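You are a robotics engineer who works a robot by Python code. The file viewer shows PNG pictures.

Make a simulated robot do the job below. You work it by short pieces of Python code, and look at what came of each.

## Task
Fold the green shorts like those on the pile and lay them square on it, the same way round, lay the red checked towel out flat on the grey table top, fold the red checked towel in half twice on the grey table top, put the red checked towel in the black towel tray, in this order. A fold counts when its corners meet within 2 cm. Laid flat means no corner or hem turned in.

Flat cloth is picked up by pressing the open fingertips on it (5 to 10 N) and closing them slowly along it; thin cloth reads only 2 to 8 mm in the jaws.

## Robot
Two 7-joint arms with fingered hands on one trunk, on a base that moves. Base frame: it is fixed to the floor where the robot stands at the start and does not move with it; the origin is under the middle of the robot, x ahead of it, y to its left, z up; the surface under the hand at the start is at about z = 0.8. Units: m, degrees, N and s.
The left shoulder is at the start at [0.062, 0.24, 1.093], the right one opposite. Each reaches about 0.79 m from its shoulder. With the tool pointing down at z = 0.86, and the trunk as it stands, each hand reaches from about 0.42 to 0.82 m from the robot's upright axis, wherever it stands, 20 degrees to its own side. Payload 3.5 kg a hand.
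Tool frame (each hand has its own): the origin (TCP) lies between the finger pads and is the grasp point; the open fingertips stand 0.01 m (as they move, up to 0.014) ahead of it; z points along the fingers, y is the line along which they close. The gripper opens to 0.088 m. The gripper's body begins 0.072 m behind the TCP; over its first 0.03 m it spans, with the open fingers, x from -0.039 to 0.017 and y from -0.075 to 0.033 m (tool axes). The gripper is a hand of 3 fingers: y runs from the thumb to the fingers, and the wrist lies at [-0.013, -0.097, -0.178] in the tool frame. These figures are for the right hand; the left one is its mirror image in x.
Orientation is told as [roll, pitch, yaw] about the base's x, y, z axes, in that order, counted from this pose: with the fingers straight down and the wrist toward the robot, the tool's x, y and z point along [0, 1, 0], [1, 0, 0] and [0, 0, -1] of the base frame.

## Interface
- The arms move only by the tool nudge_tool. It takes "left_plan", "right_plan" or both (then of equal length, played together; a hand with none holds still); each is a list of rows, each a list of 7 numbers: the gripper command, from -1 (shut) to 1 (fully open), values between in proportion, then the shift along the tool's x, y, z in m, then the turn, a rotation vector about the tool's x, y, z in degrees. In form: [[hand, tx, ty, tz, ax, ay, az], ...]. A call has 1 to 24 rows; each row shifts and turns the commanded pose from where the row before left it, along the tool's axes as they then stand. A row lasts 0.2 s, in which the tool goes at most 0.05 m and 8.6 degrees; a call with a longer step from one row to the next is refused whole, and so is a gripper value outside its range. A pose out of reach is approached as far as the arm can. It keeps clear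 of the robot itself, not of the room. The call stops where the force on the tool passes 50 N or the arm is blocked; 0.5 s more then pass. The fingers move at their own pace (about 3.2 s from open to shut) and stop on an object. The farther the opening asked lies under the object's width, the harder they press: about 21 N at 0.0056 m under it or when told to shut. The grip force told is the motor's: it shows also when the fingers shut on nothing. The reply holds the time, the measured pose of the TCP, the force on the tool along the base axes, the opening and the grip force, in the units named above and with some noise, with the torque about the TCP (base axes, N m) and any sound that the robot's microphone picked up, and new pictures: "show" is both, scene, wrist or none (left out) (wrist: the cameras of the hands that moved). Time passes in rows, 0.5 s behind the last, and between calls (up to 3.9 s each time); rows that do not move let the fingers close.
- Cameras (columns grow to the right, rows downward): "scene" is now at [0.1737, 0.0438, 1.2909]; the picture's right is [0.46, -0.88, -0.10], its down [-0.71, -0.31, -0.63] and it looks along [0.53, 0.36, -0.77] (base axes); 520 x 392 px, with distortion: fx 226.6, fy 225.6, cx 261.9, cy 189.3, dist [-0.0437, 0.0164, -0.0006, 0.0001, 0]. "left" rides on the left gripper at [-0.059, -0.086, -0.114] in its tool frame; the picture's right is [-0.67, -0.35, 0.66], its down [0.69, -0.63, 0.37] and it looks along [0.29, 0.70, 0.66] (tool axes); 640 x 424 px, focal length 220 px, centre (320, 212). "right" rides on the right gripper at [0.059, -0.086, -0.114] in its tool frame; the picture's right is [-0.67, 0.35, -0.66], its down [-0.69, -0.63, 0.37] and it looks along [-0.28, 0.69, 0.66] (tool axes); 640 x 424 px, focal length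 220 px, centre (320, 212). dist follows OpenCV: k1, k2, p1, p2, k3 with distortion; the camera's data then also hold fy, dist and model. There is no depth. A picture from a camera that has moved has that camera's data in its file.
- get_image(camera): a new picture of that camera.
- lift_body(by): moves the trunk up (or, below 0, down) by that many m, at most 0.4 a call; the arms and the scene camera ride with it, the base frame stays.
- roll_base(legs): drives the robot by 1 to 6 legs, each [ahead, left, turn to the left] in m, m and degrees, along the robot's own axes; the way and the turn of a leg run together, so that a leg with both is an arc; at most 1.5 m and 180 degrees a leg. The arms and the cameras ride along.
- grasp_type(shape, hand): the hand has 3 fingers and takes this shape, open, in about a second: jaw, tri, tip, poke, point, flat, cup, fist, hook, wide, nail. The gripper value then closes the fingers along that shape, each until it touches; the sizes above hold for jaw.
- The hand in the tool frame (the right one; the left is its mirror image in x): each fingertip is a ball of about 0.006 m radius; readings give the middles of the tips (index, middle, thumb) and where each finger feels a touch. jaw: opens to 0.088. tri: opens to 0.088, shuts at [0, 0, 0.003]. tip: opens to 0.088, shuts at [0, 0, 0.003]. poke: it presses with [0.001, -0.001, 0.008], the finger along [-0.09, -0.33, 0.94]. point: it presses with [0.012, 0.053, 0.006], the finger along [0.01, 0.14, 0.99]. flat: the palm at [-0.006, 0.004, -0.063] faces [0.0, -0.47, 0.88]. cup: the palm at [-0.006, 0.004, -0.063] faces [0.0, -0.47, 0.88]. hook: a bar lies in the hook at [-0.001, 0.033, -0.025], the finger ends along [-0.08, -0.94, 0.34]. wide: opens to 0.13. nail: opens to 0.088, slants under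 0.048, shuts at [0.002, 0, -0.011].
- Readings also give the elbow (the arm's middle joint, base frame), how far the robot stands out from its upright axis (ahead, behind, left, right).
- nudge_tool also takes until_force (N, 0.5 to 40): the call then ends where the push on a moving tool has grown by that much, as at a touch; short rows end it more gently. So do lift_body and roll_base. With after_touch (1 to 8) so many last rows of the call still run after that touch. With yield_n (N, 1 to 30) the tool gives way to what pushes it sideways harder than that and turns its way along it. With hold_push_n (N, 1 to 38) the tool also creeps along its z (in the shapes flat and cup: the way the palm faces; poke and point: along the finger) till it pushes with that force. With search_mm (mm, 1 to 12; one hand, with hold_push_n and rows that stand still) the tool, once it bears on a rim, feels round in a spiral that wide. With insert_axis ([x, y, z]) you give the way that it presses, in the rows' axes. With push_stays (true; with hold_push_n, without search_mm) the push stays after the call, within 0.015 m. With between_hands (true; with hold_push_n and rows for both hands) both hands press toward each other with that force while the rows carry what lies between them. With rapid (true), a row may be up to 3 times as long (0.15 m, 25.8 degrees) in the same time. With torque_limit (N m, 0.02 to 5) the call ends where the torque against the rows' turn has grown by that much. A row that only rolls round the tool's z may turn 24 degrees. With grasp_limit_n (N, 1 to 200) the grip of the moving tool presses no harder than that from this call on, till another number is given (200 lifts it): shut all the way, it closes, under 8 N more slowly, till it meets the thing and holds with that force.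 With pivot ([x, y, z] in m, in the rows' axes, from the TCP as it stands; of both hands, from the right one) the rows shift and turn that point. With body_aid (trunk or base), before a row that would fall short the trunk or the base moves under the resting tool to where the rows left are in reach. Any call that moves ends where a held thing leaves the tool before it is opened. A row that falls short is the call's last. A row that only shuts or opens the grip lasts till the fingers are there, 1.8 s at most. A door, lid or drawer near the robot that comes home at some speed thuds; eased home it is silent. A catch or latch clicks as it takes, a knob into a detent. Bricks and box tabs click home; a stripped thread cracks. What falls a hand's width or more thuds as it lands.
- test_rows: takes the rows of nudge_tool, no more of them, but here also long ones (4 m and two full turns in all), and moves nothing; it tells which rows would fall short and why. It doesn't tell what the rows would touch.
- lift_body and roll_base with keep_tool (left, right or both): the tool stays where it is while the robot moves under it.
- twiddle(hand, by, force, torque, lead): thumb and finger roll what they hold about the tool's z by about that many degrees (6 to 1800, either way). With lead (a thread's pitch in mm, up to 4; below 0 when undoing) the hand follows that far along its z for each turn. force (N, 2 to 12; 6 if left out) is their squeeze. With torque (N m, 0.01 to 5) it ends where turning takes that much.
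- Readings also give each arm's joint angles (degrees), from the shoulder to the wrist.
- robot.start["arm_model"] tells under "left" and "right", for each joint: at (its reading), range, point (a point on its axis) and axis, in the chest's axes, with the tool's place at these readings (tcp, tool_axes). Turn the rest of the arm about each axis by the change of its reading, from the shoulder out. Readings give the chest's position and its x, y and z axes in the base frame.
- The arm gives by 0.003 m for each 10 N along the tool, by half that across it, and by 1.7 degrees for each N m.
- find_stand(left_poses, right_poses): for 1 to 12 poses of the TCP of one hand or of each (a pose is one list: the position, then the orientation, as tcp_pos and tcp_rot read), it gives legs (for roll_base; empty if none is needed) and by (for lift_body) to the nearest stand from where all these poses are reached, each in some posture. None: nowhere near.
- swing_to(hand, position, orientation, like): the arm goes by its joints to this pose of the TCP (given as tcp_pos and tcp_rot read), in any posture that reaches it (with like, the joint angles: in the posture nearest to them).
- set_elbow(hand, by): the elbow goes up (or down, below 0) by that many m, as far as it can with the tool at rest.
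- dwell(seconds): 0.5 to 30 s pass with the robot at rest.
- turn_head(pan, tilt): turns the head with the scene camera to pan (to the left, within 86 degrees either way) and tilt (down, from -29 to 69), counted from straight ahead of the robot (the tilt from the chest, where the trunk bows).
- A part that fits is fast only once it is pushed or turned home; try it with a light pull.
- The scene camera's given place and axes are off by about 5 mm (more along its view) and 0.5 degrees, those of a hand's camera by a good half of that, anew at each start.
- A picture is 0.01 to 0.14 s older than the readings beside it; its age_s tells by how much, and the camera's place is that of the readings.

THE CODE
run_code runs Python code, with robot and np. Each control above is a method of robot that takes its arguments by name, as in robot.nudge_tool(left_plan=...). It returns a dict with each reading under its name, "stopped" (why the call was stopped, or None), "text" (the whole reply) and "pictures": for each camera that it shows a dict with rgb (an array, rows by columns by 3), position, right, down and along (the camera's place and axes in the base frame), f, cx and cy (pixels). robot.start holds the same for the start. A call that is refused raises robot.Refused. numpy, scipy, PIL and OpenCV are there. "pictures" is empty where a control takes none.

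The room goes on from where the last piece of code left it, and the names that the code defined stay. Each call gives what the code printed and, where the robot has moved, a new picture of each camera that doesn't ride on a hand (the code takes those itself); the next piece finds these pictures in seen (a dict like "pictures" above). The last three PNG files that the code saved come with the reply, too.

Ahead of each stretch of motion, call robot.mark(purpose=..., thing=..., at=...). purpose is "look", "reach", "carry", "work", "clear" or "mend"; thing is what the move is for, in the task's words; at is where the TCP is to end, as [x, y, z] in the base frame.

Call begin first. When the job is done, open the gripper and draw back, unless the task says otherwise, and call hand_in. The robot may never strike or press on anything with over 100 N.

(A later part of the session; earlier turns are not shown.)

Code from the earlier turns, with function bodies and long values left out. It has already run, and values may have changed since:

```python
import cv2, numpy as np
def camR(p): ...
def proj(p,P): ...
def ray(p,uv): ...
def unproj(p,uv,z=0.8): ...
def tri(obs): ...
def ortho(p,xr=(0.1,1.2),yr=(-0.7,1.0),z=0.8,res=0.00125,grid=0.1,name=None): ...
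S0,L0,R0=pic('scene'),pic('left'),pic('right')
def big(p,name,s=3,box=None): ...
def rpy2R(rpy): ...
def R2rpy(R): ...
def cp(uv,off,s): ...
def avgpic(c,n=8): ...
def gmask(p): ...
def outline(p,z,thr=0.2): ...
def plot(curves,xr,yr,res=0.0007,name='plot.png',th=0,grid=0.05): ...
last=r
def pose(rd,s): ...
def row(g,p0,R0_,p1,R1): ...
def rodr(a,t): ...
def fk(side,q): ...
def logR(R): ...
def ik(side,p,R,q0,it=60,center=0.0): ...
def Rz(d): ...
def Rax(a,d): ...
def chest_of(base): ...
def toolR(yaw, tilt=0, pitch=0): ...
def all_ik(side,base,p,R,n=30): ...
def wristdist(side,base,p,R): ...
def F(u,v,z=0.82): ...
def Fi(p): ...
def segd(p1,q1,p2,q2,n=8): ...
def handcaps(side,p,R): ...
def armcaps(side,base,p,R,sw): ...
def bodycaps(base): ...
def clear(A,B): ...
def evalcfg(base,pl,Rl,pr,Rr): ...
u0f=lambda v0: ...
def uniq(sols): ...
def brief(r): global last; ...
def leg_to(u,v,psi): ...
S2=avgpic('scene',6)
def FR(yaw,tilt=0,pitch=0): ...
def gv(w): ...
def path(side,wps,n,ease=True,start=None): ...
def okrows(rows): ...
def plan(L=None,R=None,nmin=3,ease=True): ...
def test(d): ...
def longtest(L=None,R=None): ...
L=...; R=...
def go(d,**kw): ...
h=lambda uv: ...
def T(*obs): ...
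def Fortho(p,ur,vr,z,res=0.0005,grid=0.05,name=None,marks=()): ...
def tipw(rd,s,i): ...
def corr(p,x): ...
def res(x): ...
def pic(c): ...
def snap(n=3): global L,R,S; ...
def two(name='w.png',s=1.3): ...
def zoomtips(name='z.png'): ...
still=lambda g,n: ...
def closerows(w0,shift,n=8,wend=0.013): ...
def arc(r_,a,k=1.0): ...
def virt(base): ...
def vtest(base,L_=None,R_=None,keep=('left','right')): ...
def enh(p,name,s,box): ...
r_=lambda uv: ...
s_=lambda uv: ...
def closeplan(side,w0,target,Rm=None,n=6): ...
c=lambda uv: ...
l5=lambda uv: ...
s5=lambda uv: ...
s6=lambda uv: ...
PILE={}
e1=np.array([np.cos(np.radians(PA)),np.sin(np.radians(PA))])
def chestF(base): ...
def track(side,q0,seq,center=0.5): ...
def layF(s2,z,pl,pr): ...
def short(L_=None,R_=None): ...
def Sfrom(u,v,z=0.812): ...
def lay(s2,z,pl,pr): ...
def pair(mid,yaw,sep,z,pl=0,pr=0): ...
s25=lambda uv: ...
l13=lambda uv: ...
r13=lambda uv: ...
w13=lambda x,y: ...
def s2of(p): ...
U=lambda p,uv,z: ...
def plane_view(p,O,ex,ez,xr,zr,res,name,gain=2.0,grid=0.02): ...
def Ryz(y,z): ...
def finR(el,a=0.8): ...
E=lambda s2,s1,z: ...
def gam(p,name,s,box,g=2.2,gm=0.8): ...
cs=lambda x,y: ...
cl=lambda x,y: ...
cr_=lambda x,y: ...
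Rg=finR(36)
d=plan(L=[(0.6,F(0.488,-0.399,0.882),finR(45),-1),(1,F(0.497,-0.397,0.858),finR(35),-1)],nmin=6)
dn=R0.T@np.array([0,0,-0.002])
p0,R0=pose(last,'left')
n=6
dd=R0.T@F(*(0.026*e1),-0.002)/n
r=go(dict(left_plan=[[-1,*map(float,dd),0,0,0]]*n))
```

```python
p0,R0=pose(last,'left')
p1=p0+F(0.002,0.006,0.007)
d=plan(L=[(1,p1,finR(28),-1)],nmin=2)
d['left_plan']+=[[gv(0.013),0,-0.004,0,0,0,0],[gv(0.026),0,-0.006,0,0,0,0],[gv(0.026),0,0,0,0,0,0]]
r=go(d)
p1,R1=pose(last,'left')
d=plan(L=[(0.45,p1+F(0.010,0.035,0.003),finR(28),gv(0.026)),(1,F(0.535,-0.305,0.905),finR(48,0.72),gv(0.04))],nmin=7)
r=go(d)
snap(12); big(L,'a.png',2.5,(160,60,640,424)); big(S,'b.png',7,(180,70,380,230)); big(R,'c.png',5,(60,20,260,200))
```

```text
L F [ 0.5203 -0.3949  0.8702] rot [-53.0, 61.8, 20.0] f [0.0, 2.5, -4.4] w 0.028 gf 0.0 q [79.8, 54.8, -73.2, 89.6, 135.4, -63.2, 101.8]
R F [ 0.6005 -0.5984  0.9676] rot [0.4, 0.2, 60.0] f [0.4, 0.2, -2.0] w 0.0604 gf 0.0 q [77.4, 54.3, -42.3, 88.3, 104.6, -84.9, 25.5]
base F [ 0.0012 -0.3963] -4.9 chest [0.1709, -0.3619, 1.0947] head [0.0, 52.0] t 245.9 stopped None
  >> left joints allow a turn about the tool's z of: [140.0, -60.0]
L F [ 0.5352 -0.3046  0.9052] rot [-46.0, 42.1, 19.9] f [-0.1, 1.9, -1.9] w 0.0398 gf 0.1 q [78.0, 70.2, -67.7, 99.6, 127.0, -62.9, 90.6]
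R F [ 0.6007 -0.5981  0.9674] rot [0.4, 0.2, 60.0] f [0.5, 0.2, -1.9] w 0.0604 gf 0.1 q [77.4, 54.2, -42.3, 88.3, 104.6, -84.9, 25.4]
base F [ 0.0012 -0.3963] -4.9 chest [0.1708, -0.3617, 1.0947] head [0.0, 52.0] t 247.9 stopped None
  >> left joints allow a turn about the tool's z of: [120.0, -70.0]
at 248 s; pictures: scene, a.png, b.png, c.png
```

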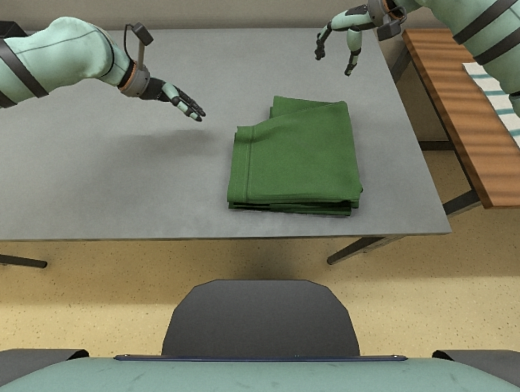

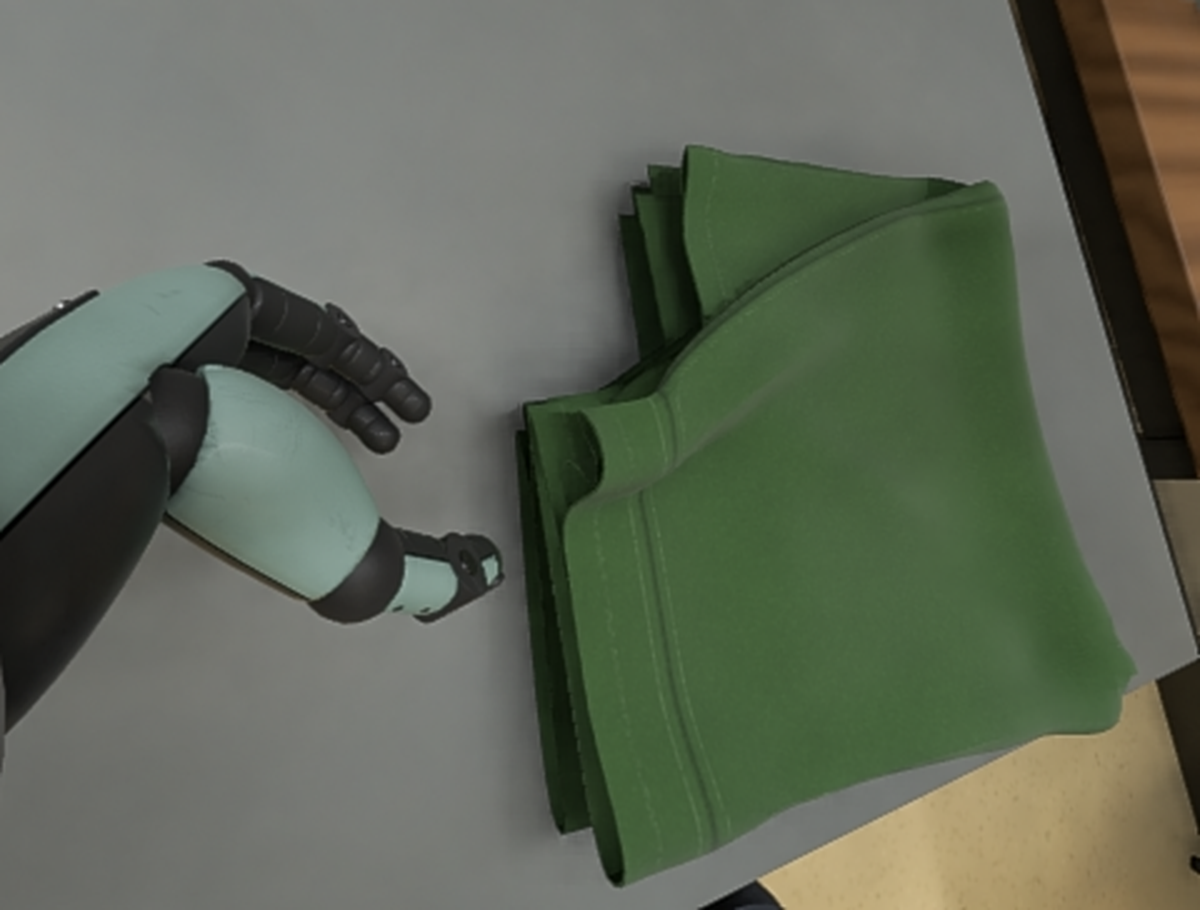

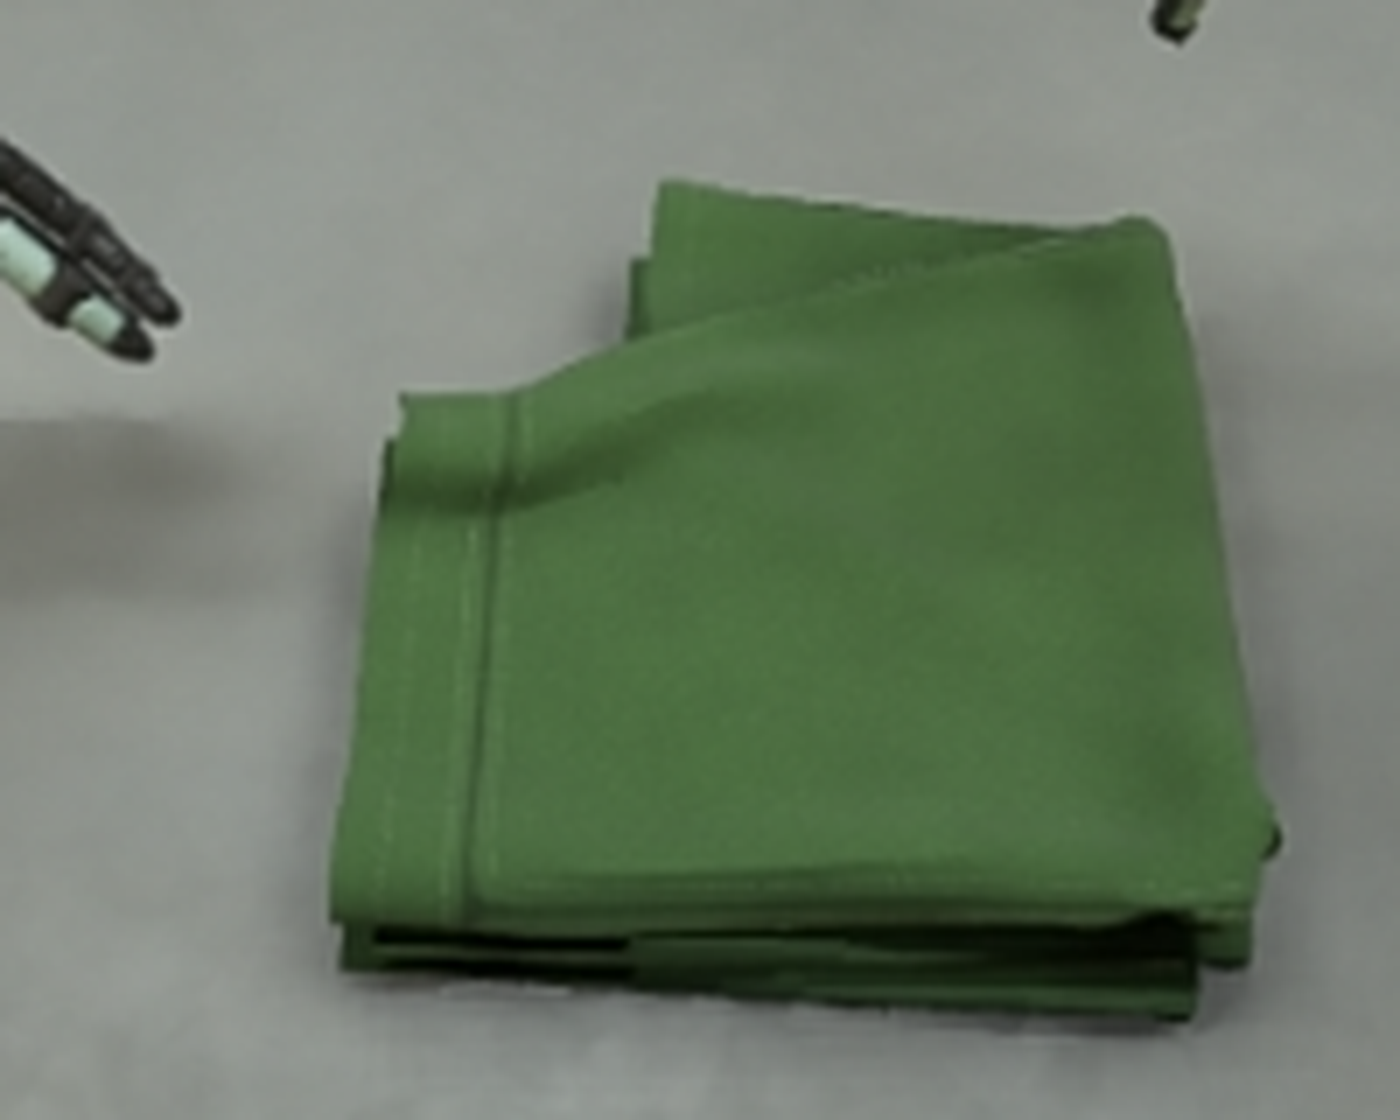

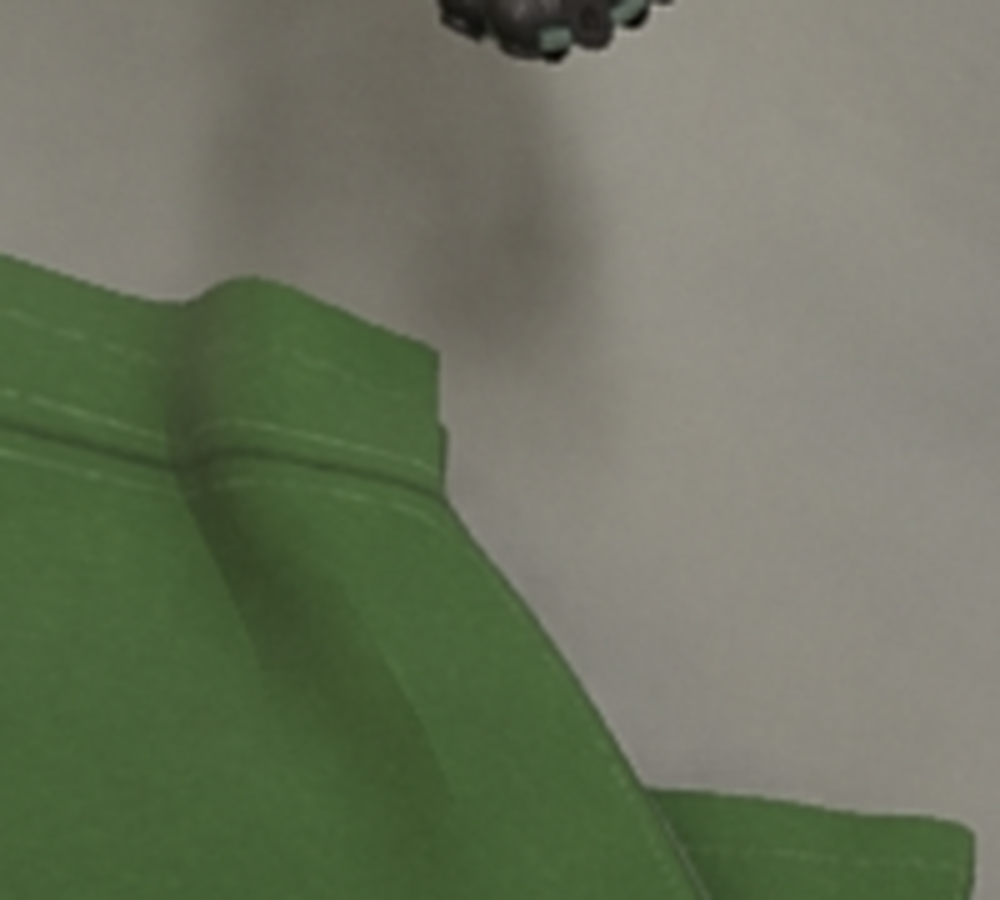

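```python
gam(L,'a.png',14,(350,200,440,280),2.2)
cr_=lambda x,y:(R,cp((x,y),(60,20),5)); cl=lambda x,y:(L,cp((x,y),(160,60),2.5))
Xt,e=T(cs(399,394),cr_(440,352)); print('top',Xt,e,s2of(Xt),(proj(L,F(*Xt))-[350,200])*14)
Xb,e=T(cs(386,440),cl(527,405)); print('bot',Xb,e,s2of(Xb))
Xh,e=T(cr_(250,276),cl(603,470)); print('hump',Xh,e)
Xn,e=T(cs(331,915),cl(620,885)); print('near',Xn,e,s2of(Xn))
print(Xt-Xb)
```

```text
top [ 0.5379 -0.3834  0.8605] [0.0001, 0.0001] (0.2728105680591202, -0.07375441651359042) [575.3267 347.358 ]
bot [ 0.5442 -0.3772  0.831 ] [0.0011, 0.0011] (0.2798550720176539, -0.06841541248866198)
hump [ 0.512  -0.3837  0.8657] [0.0032, 0.0032]
near [ 0.3578 -0.3568  0.8442] [0.0013, 0.0013] (0.27313340224807947, -0.25580788607153776)
[-0.0063 -0.0062  0.0295]
at 248 s; pictures: a.png
```

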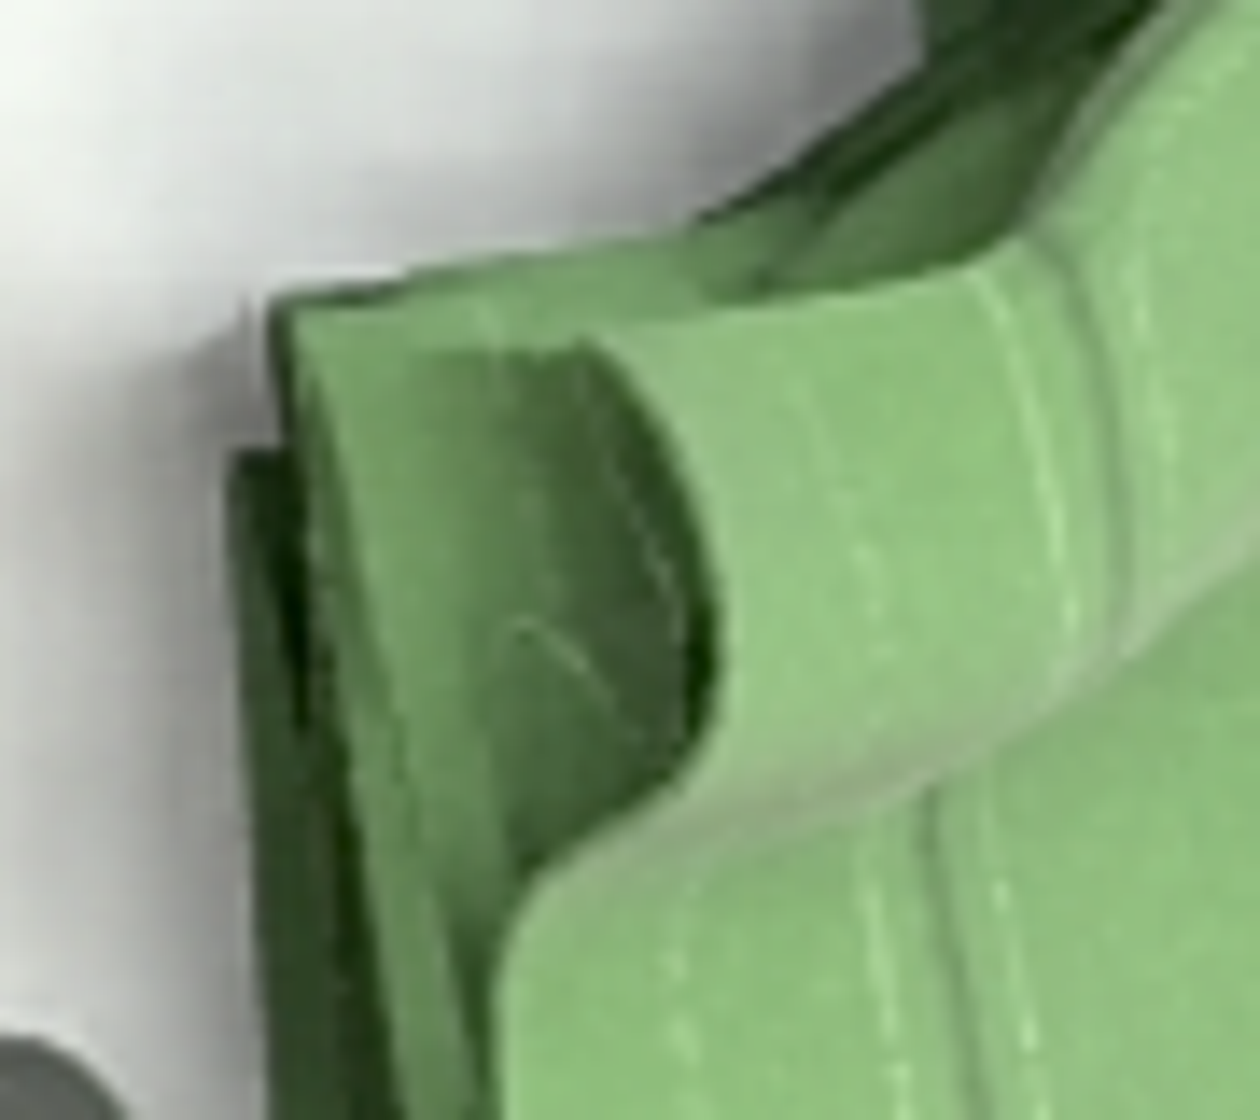

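```python
Rp=finR(80,0.35)
robot.mark(purpose="mend",thing="hump in the waistband of the green shorts",at=[float(x) for x in F(0.524,-0.398,0.847)])
d=plan(L=[(0.45,F(0.515,-0.365,0.905),finR(68,0.5),-1),(0.75,F(0.511,-0.402,0.882),Rp,-1),(1,F(0.522,-0.399,0.854),Rp,-1)],nmin=12)
t=robot.test_rows(**d); print(len(d['left_plan']),t['text'].split('\n')[0:2])
if 'every row' in t['text']:
    r=go(d)
    r=go(dict(left_plan=still(-1,5)),hold_push_n=6)
    snap(4); big(R,'c.png',5,(60,20,260,200))
    p0,R0=pose(last,'left')
    d=plan(L=[(0.25,p0+F(0,0.004,0.03),R0,-1),(1,F(0.60,-0.29,0.96),FR(-20),gv(0.06))],nmin=9)
    r=go(d)
    snap(12); gam(L,'a.png',6,(430,90,640,300),2.2); big(S,'b.png',7,(180,70,380,230)); big(R,'c.png',5,(60,20,260,200))
```

```text
12 ['every row is in reach', 'left fingertips at the last pose, as now bent (base frame): [[0.653, -0.194, 0.849], [0.647, -0.182, 0.844], [0.603, -0.207, 0.857]]']
L F [ 0.5217 -0.4001  0.8538] rot [-20.4, 10.1, 20.0] f [-0.8, 2.9, 1.3] w 0.0 gf 20.7 q [88.7, 52.2, -81.0, 111.9, 74.7, -71.9, 122.9]
R F [ 0.6004 -0.5987  0.9675] rot [0.4, 0.1, 60.0] f [-0.3, 0.0, -2.1] w 0.0604 gf 0.0 q [77.2, 54.1, -42.3, 88.2, 104.5, -84.7, 25.3]
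base F [ 0.0012 -0.3963] -4.9 chest [0.1703, -0.3623, 1.0959] head [0.0, 52.0] t 250.9 stopped None
  >> left joints allow a turn about the tool's z of: [40.0, -90.0]
L F [ 0.5211 -0.4002  0.8507] rot [-20.4, 10.1, 20.0] f [0.1, 4.7, 3.0] w 0.0 gf 21.3 q [88.4, 51.9, -81.2, 111.8, 74.2, -71.9, 123.0]
R F [ 0.6003 -0.5984  0.9676] rot [0.4, 0.1, 60.0] f [-0.4, 0.1, -2.1] w 0.0604 gf 0.0 q [77.2, 54.1, -42.3, 88.2, 104.5, -84.7, 25.3]
base F [ 0.0012 -0.3963] -4.9 chest [0.1701, -0.3622, 1.0959] head [0.0, 52.0] t 252.4 stopped None
  >> left_mean force: [-0.32, 3.85, 1.68]
  >> right_mean force: [-0.37, 0.04, -2.07]
  >> left joints allow a turn about the tool's z of: [40.0, -90.0]
L F [ 0.5998 -0.2902  0.9595] rot [0.0, -0.3, -0.2] f [-0.6, 3.1, -1.1] w 0.062 gf 0.1 q [96.6, 66.9, -75.9, 105.7, 89.4, -72.0, 73.0]
R F [ 0.6005 -0.5984  0.9675] rot [0.4, 0.1, 60.0] f [-0.3, -0.1, -2.2] w 0.0604 gf 0.0 q [77.2, 54.1, -42.3, 88.2, 104.5, -84.7, 25.3]
base F [ 0.0012 -0.3963] -4.9 chest [0.1703, -0.3621, 1.0958] head [0.0, 52.0] t 254.8 stopped None
  >> left joints allow a turn about the tool's z of: [110.0, -110.0]
at 255 s; pictures: scene, a.png, b.png, c.png
```

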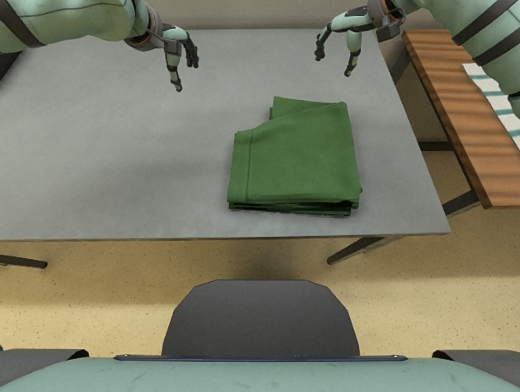

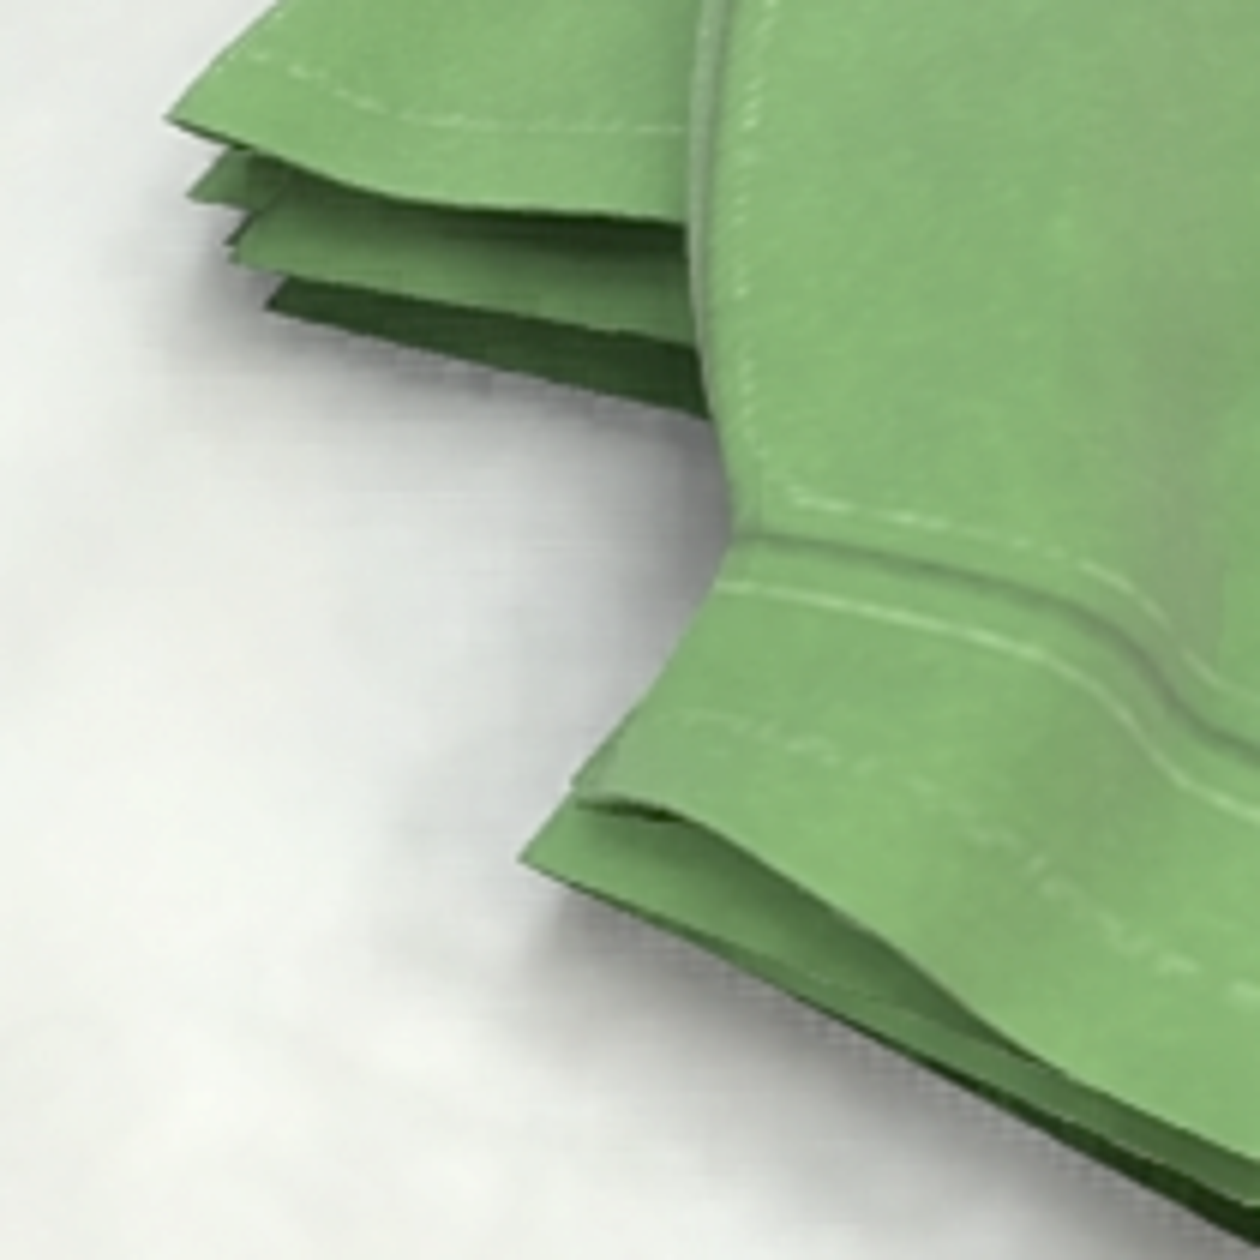

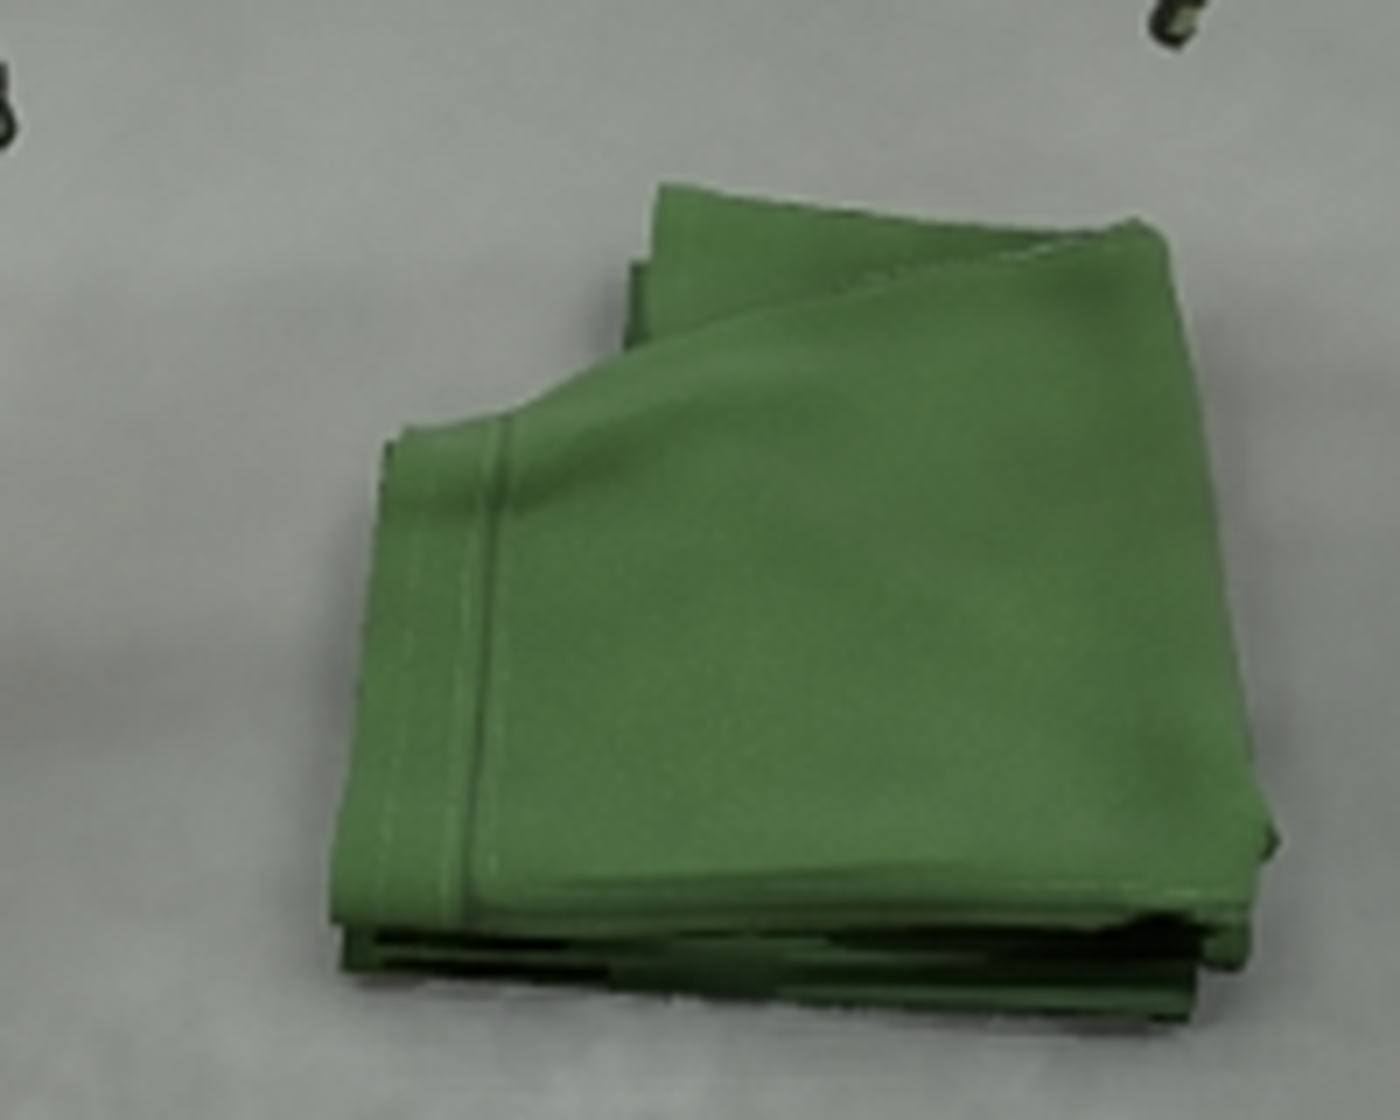

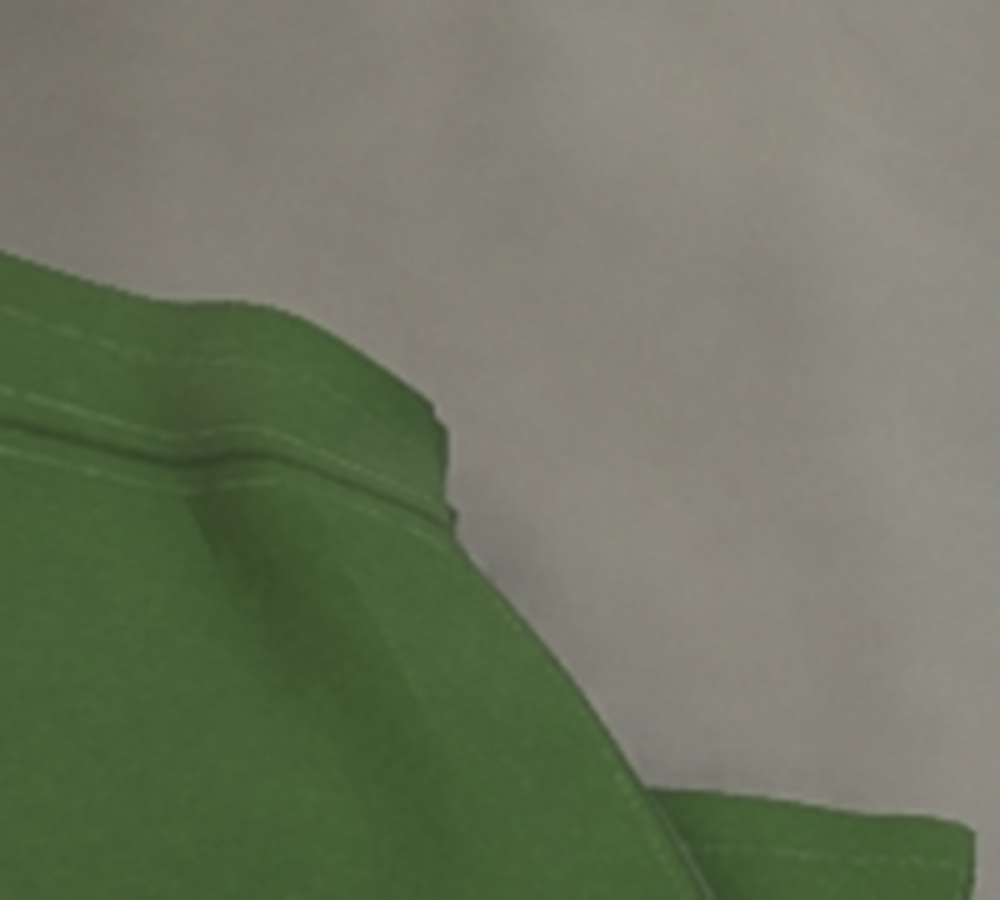

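```python
cl=lambda x,y:(L,cp((x,y),(430,90),6))
Xt,e=T(cs(404,428),cl(575,792),cr_(432,405)); print('top',Xt,e,np.round(s2of(Xt),3))
Xb,e=T(cs(386,443),cl(520,858),cr_(445,425)); print('bot',Xb,e,np.round(s2of(Xb),3))
Xh,e=T(cs(660,184),cl(166,118),cr_(973,828)); print('hem',Xh,e,np.round(s2of(Xh),3))
print(Xt-Xb,np.linalg.norm(Xt-Xb))
Fortho(S,(0.28,0.70),(-0.72,-0.30),0.845,0.0005,0.05,'a.png',marks=[PILE[k] for k in ('waist_far','waist_near','fold_near','fold_far','hem_top','hem_2')]);
big(S0,'b.png',4,(0,60,260,260))
big(S2,'c.png',4,(120,60,420,280))
```

```text
top [ 0.5386 -0.3844  0.8453] [0.0011, 0.0017, 0.0007] [ 0.272 -0.073]
bot [ 0.5427 -0.3772  0.8326] [0.0008, 0.0012, 0.0004] [ 0.28 -0.07]
hem [ 0.6435 -0.4839  0.849 ] [0.0003, 0.0009, 0.0007] [0.189 0.045]
[-0.0041 -0.0072  0.0127] 0.015163772617656914
at 255 s; pictures: a.png, b.png, c.png
```

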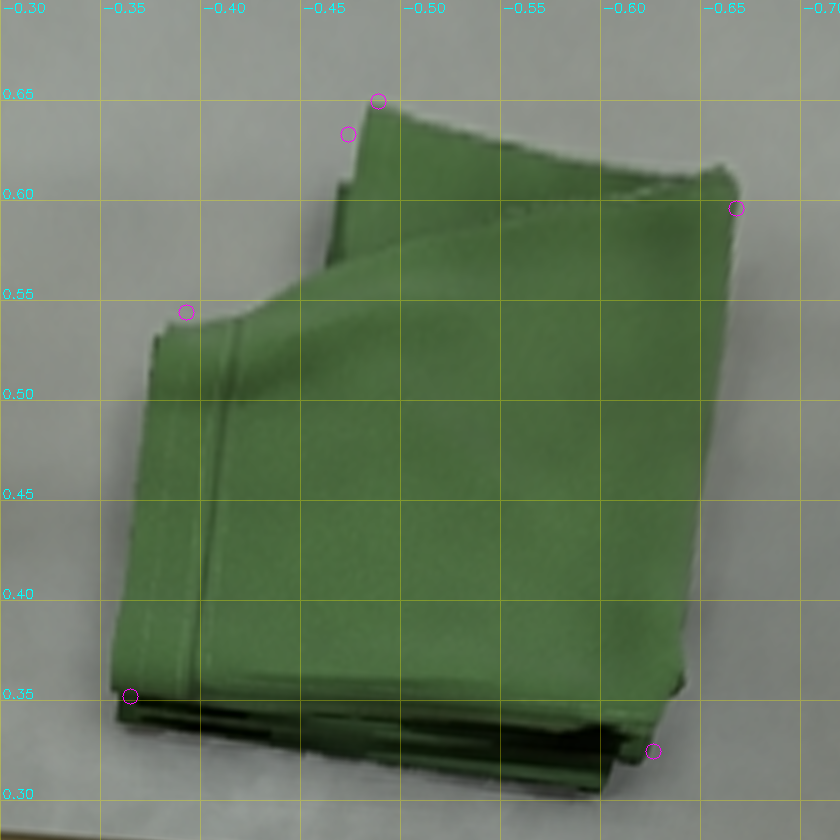

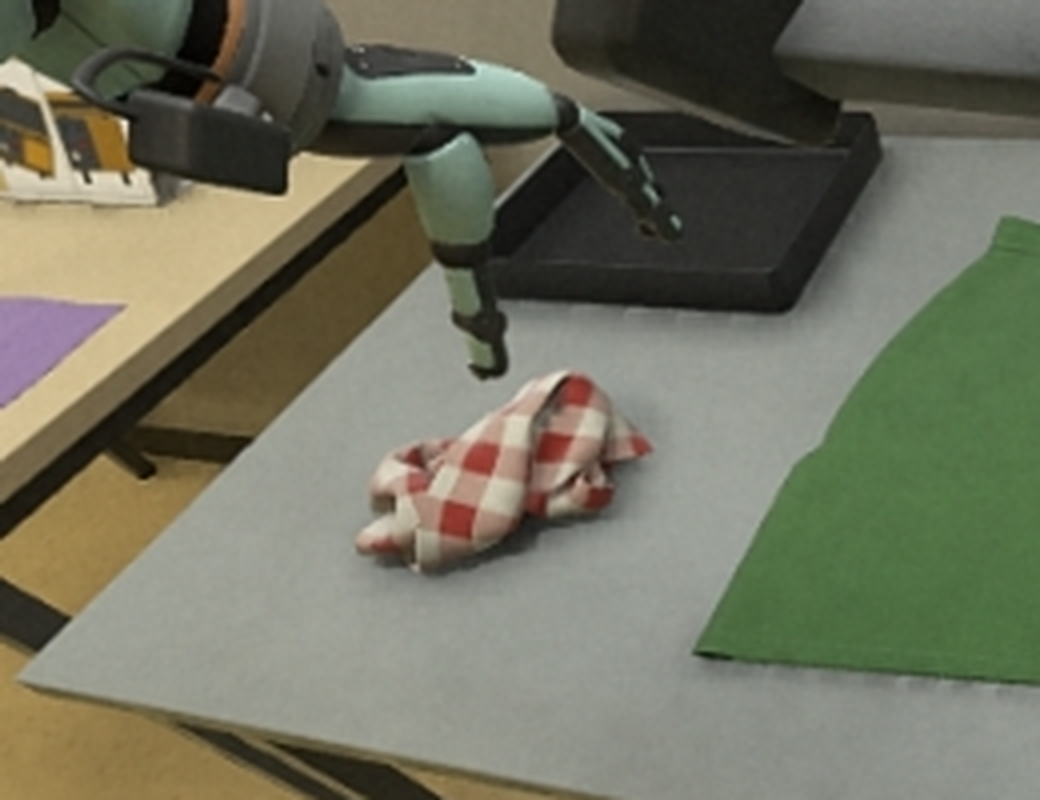

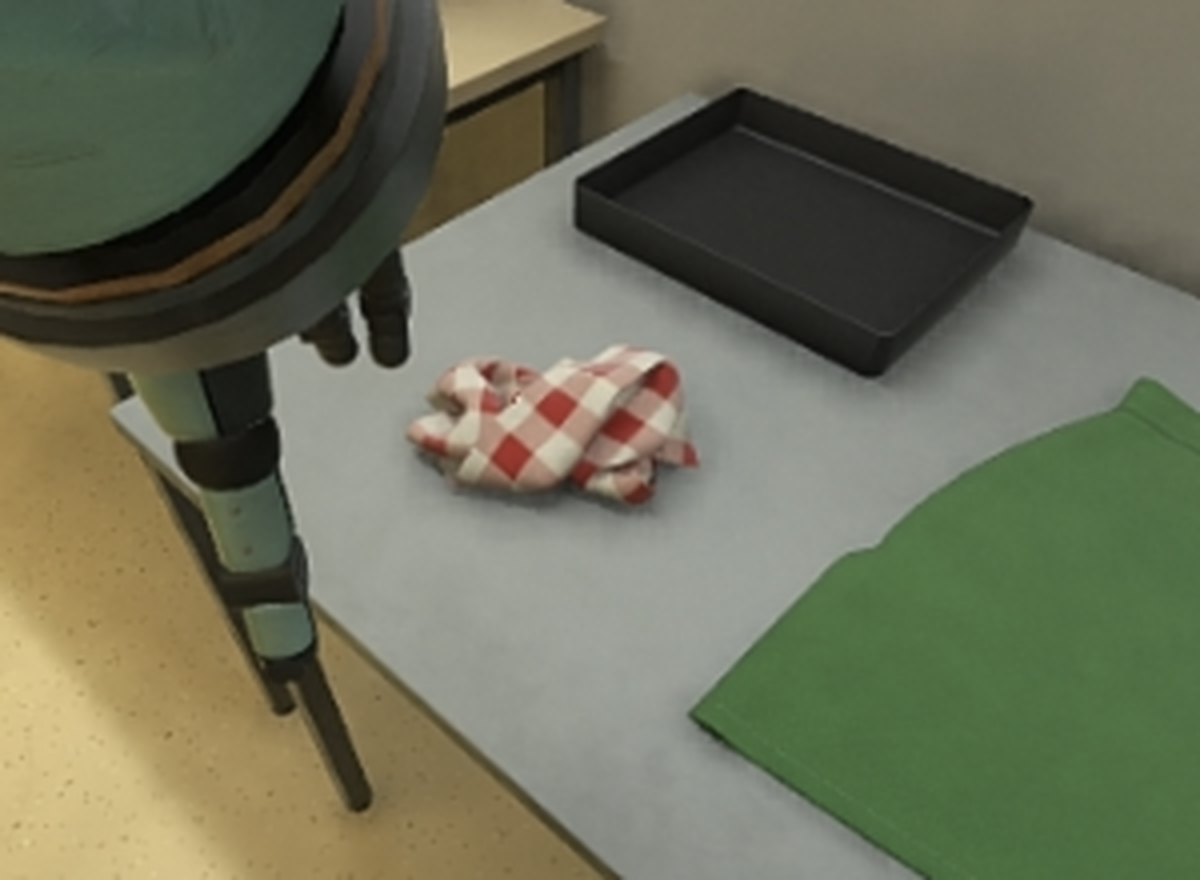

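```python
robot.mark(purpose="reach",thing="red checked towel",at=[float(x) for x in F(0.60,0.42,0.82)])
r=robot.roll_base(legs=[leg_to(0.06,0.45,-4)]); brief(r)
snap(12); big(S,'s.png',2); two()
```

```text
L F [0.6415 0.5747 0.9595] rot [-0.1, -0.2, 2.4] f [0.1, 4.5, -0.5] w 0.062 gf 0.1 q [96.7, 66.8, -75.9, 105.7, 89.5, -72.1, 73.1]
R F [0.6562 0.2671 0.9673] rot [0.4, 0.1, 62.5] f [-0.4, -0.3, -2.0] w 0.0604 gf 0.1 q [77.2, 54.1, -42.3, 88.2, 104.5, -84.7, 25.3]
base F [0.0477 0.442 ] -2.1 chest [-0.0712, 0.4444, 1.0958] head [0.0, 52.0] t 259.4 stopped None
at 259 s; pictures: scene, s.png, w.png
```

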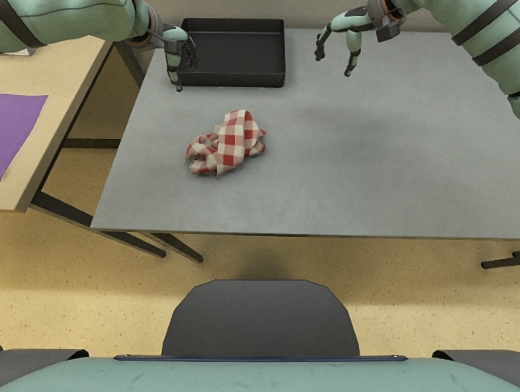

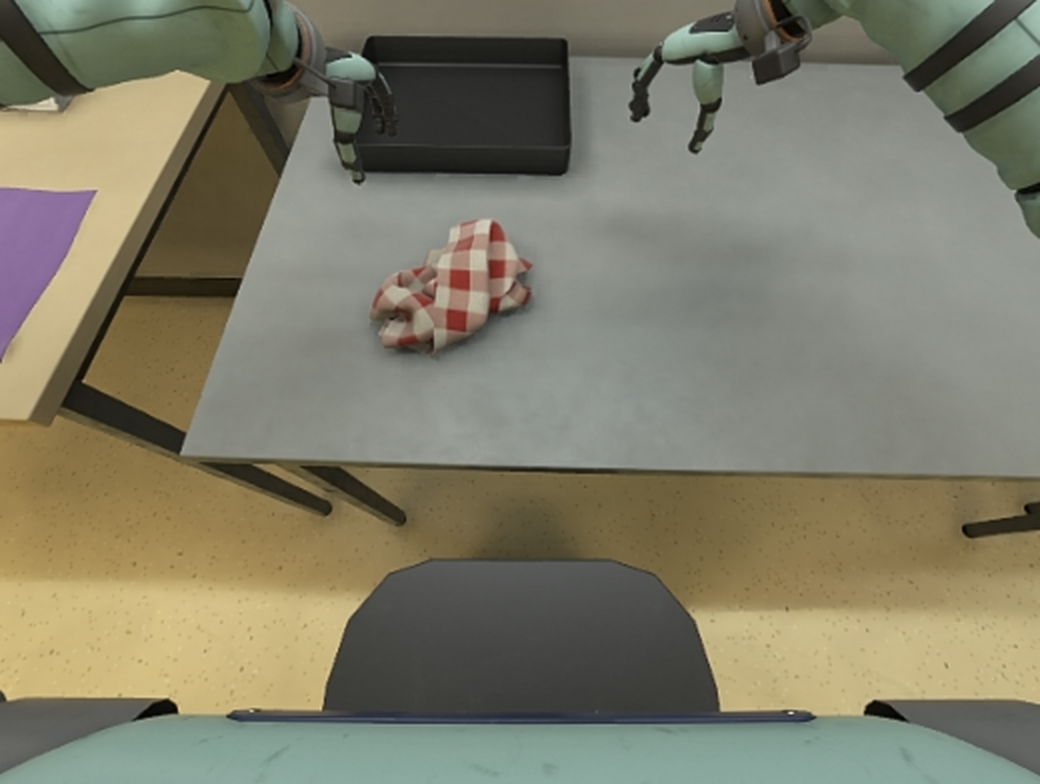

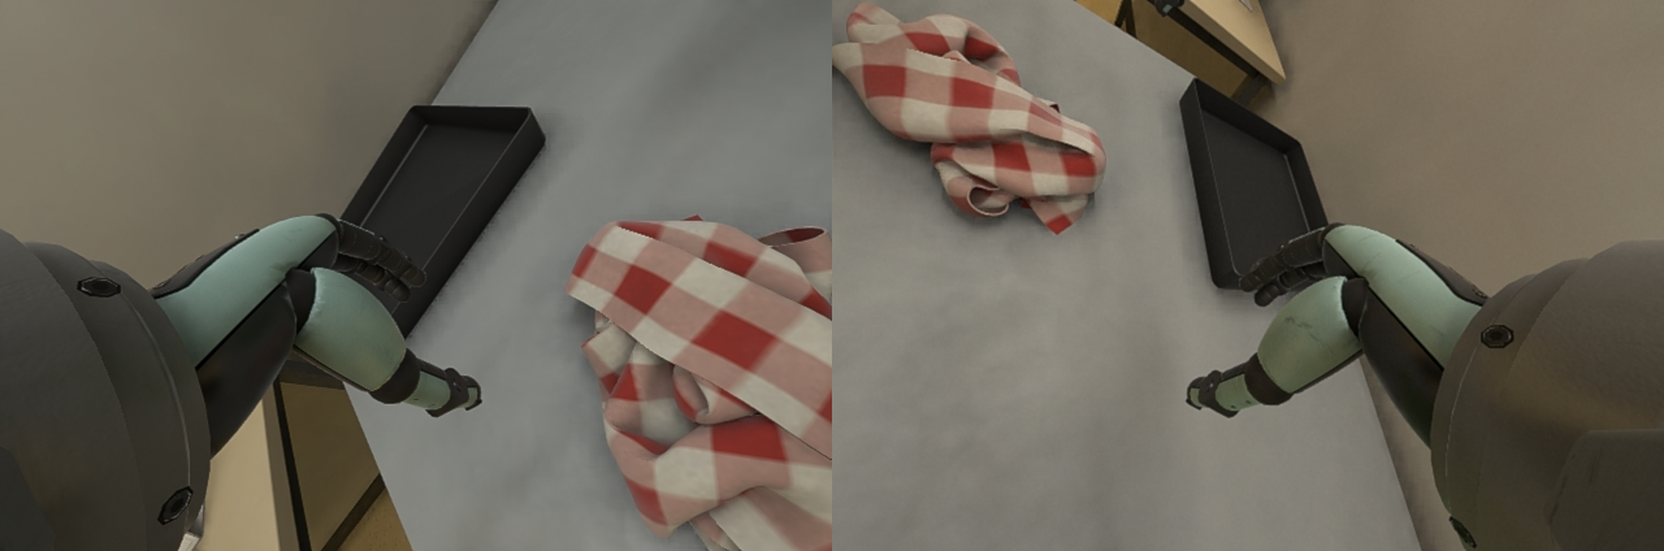

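```python
big(S,'a.png',11,(175,100,280,190)); big(L,'b.png',4.5,(420,150,640,424)); big(R,'c.png',6,(0,0,230,195))
S_t,L_t,R_t=S,L,R
```

```text
at 259 s; pictures: a.png, b.png, c.png
```

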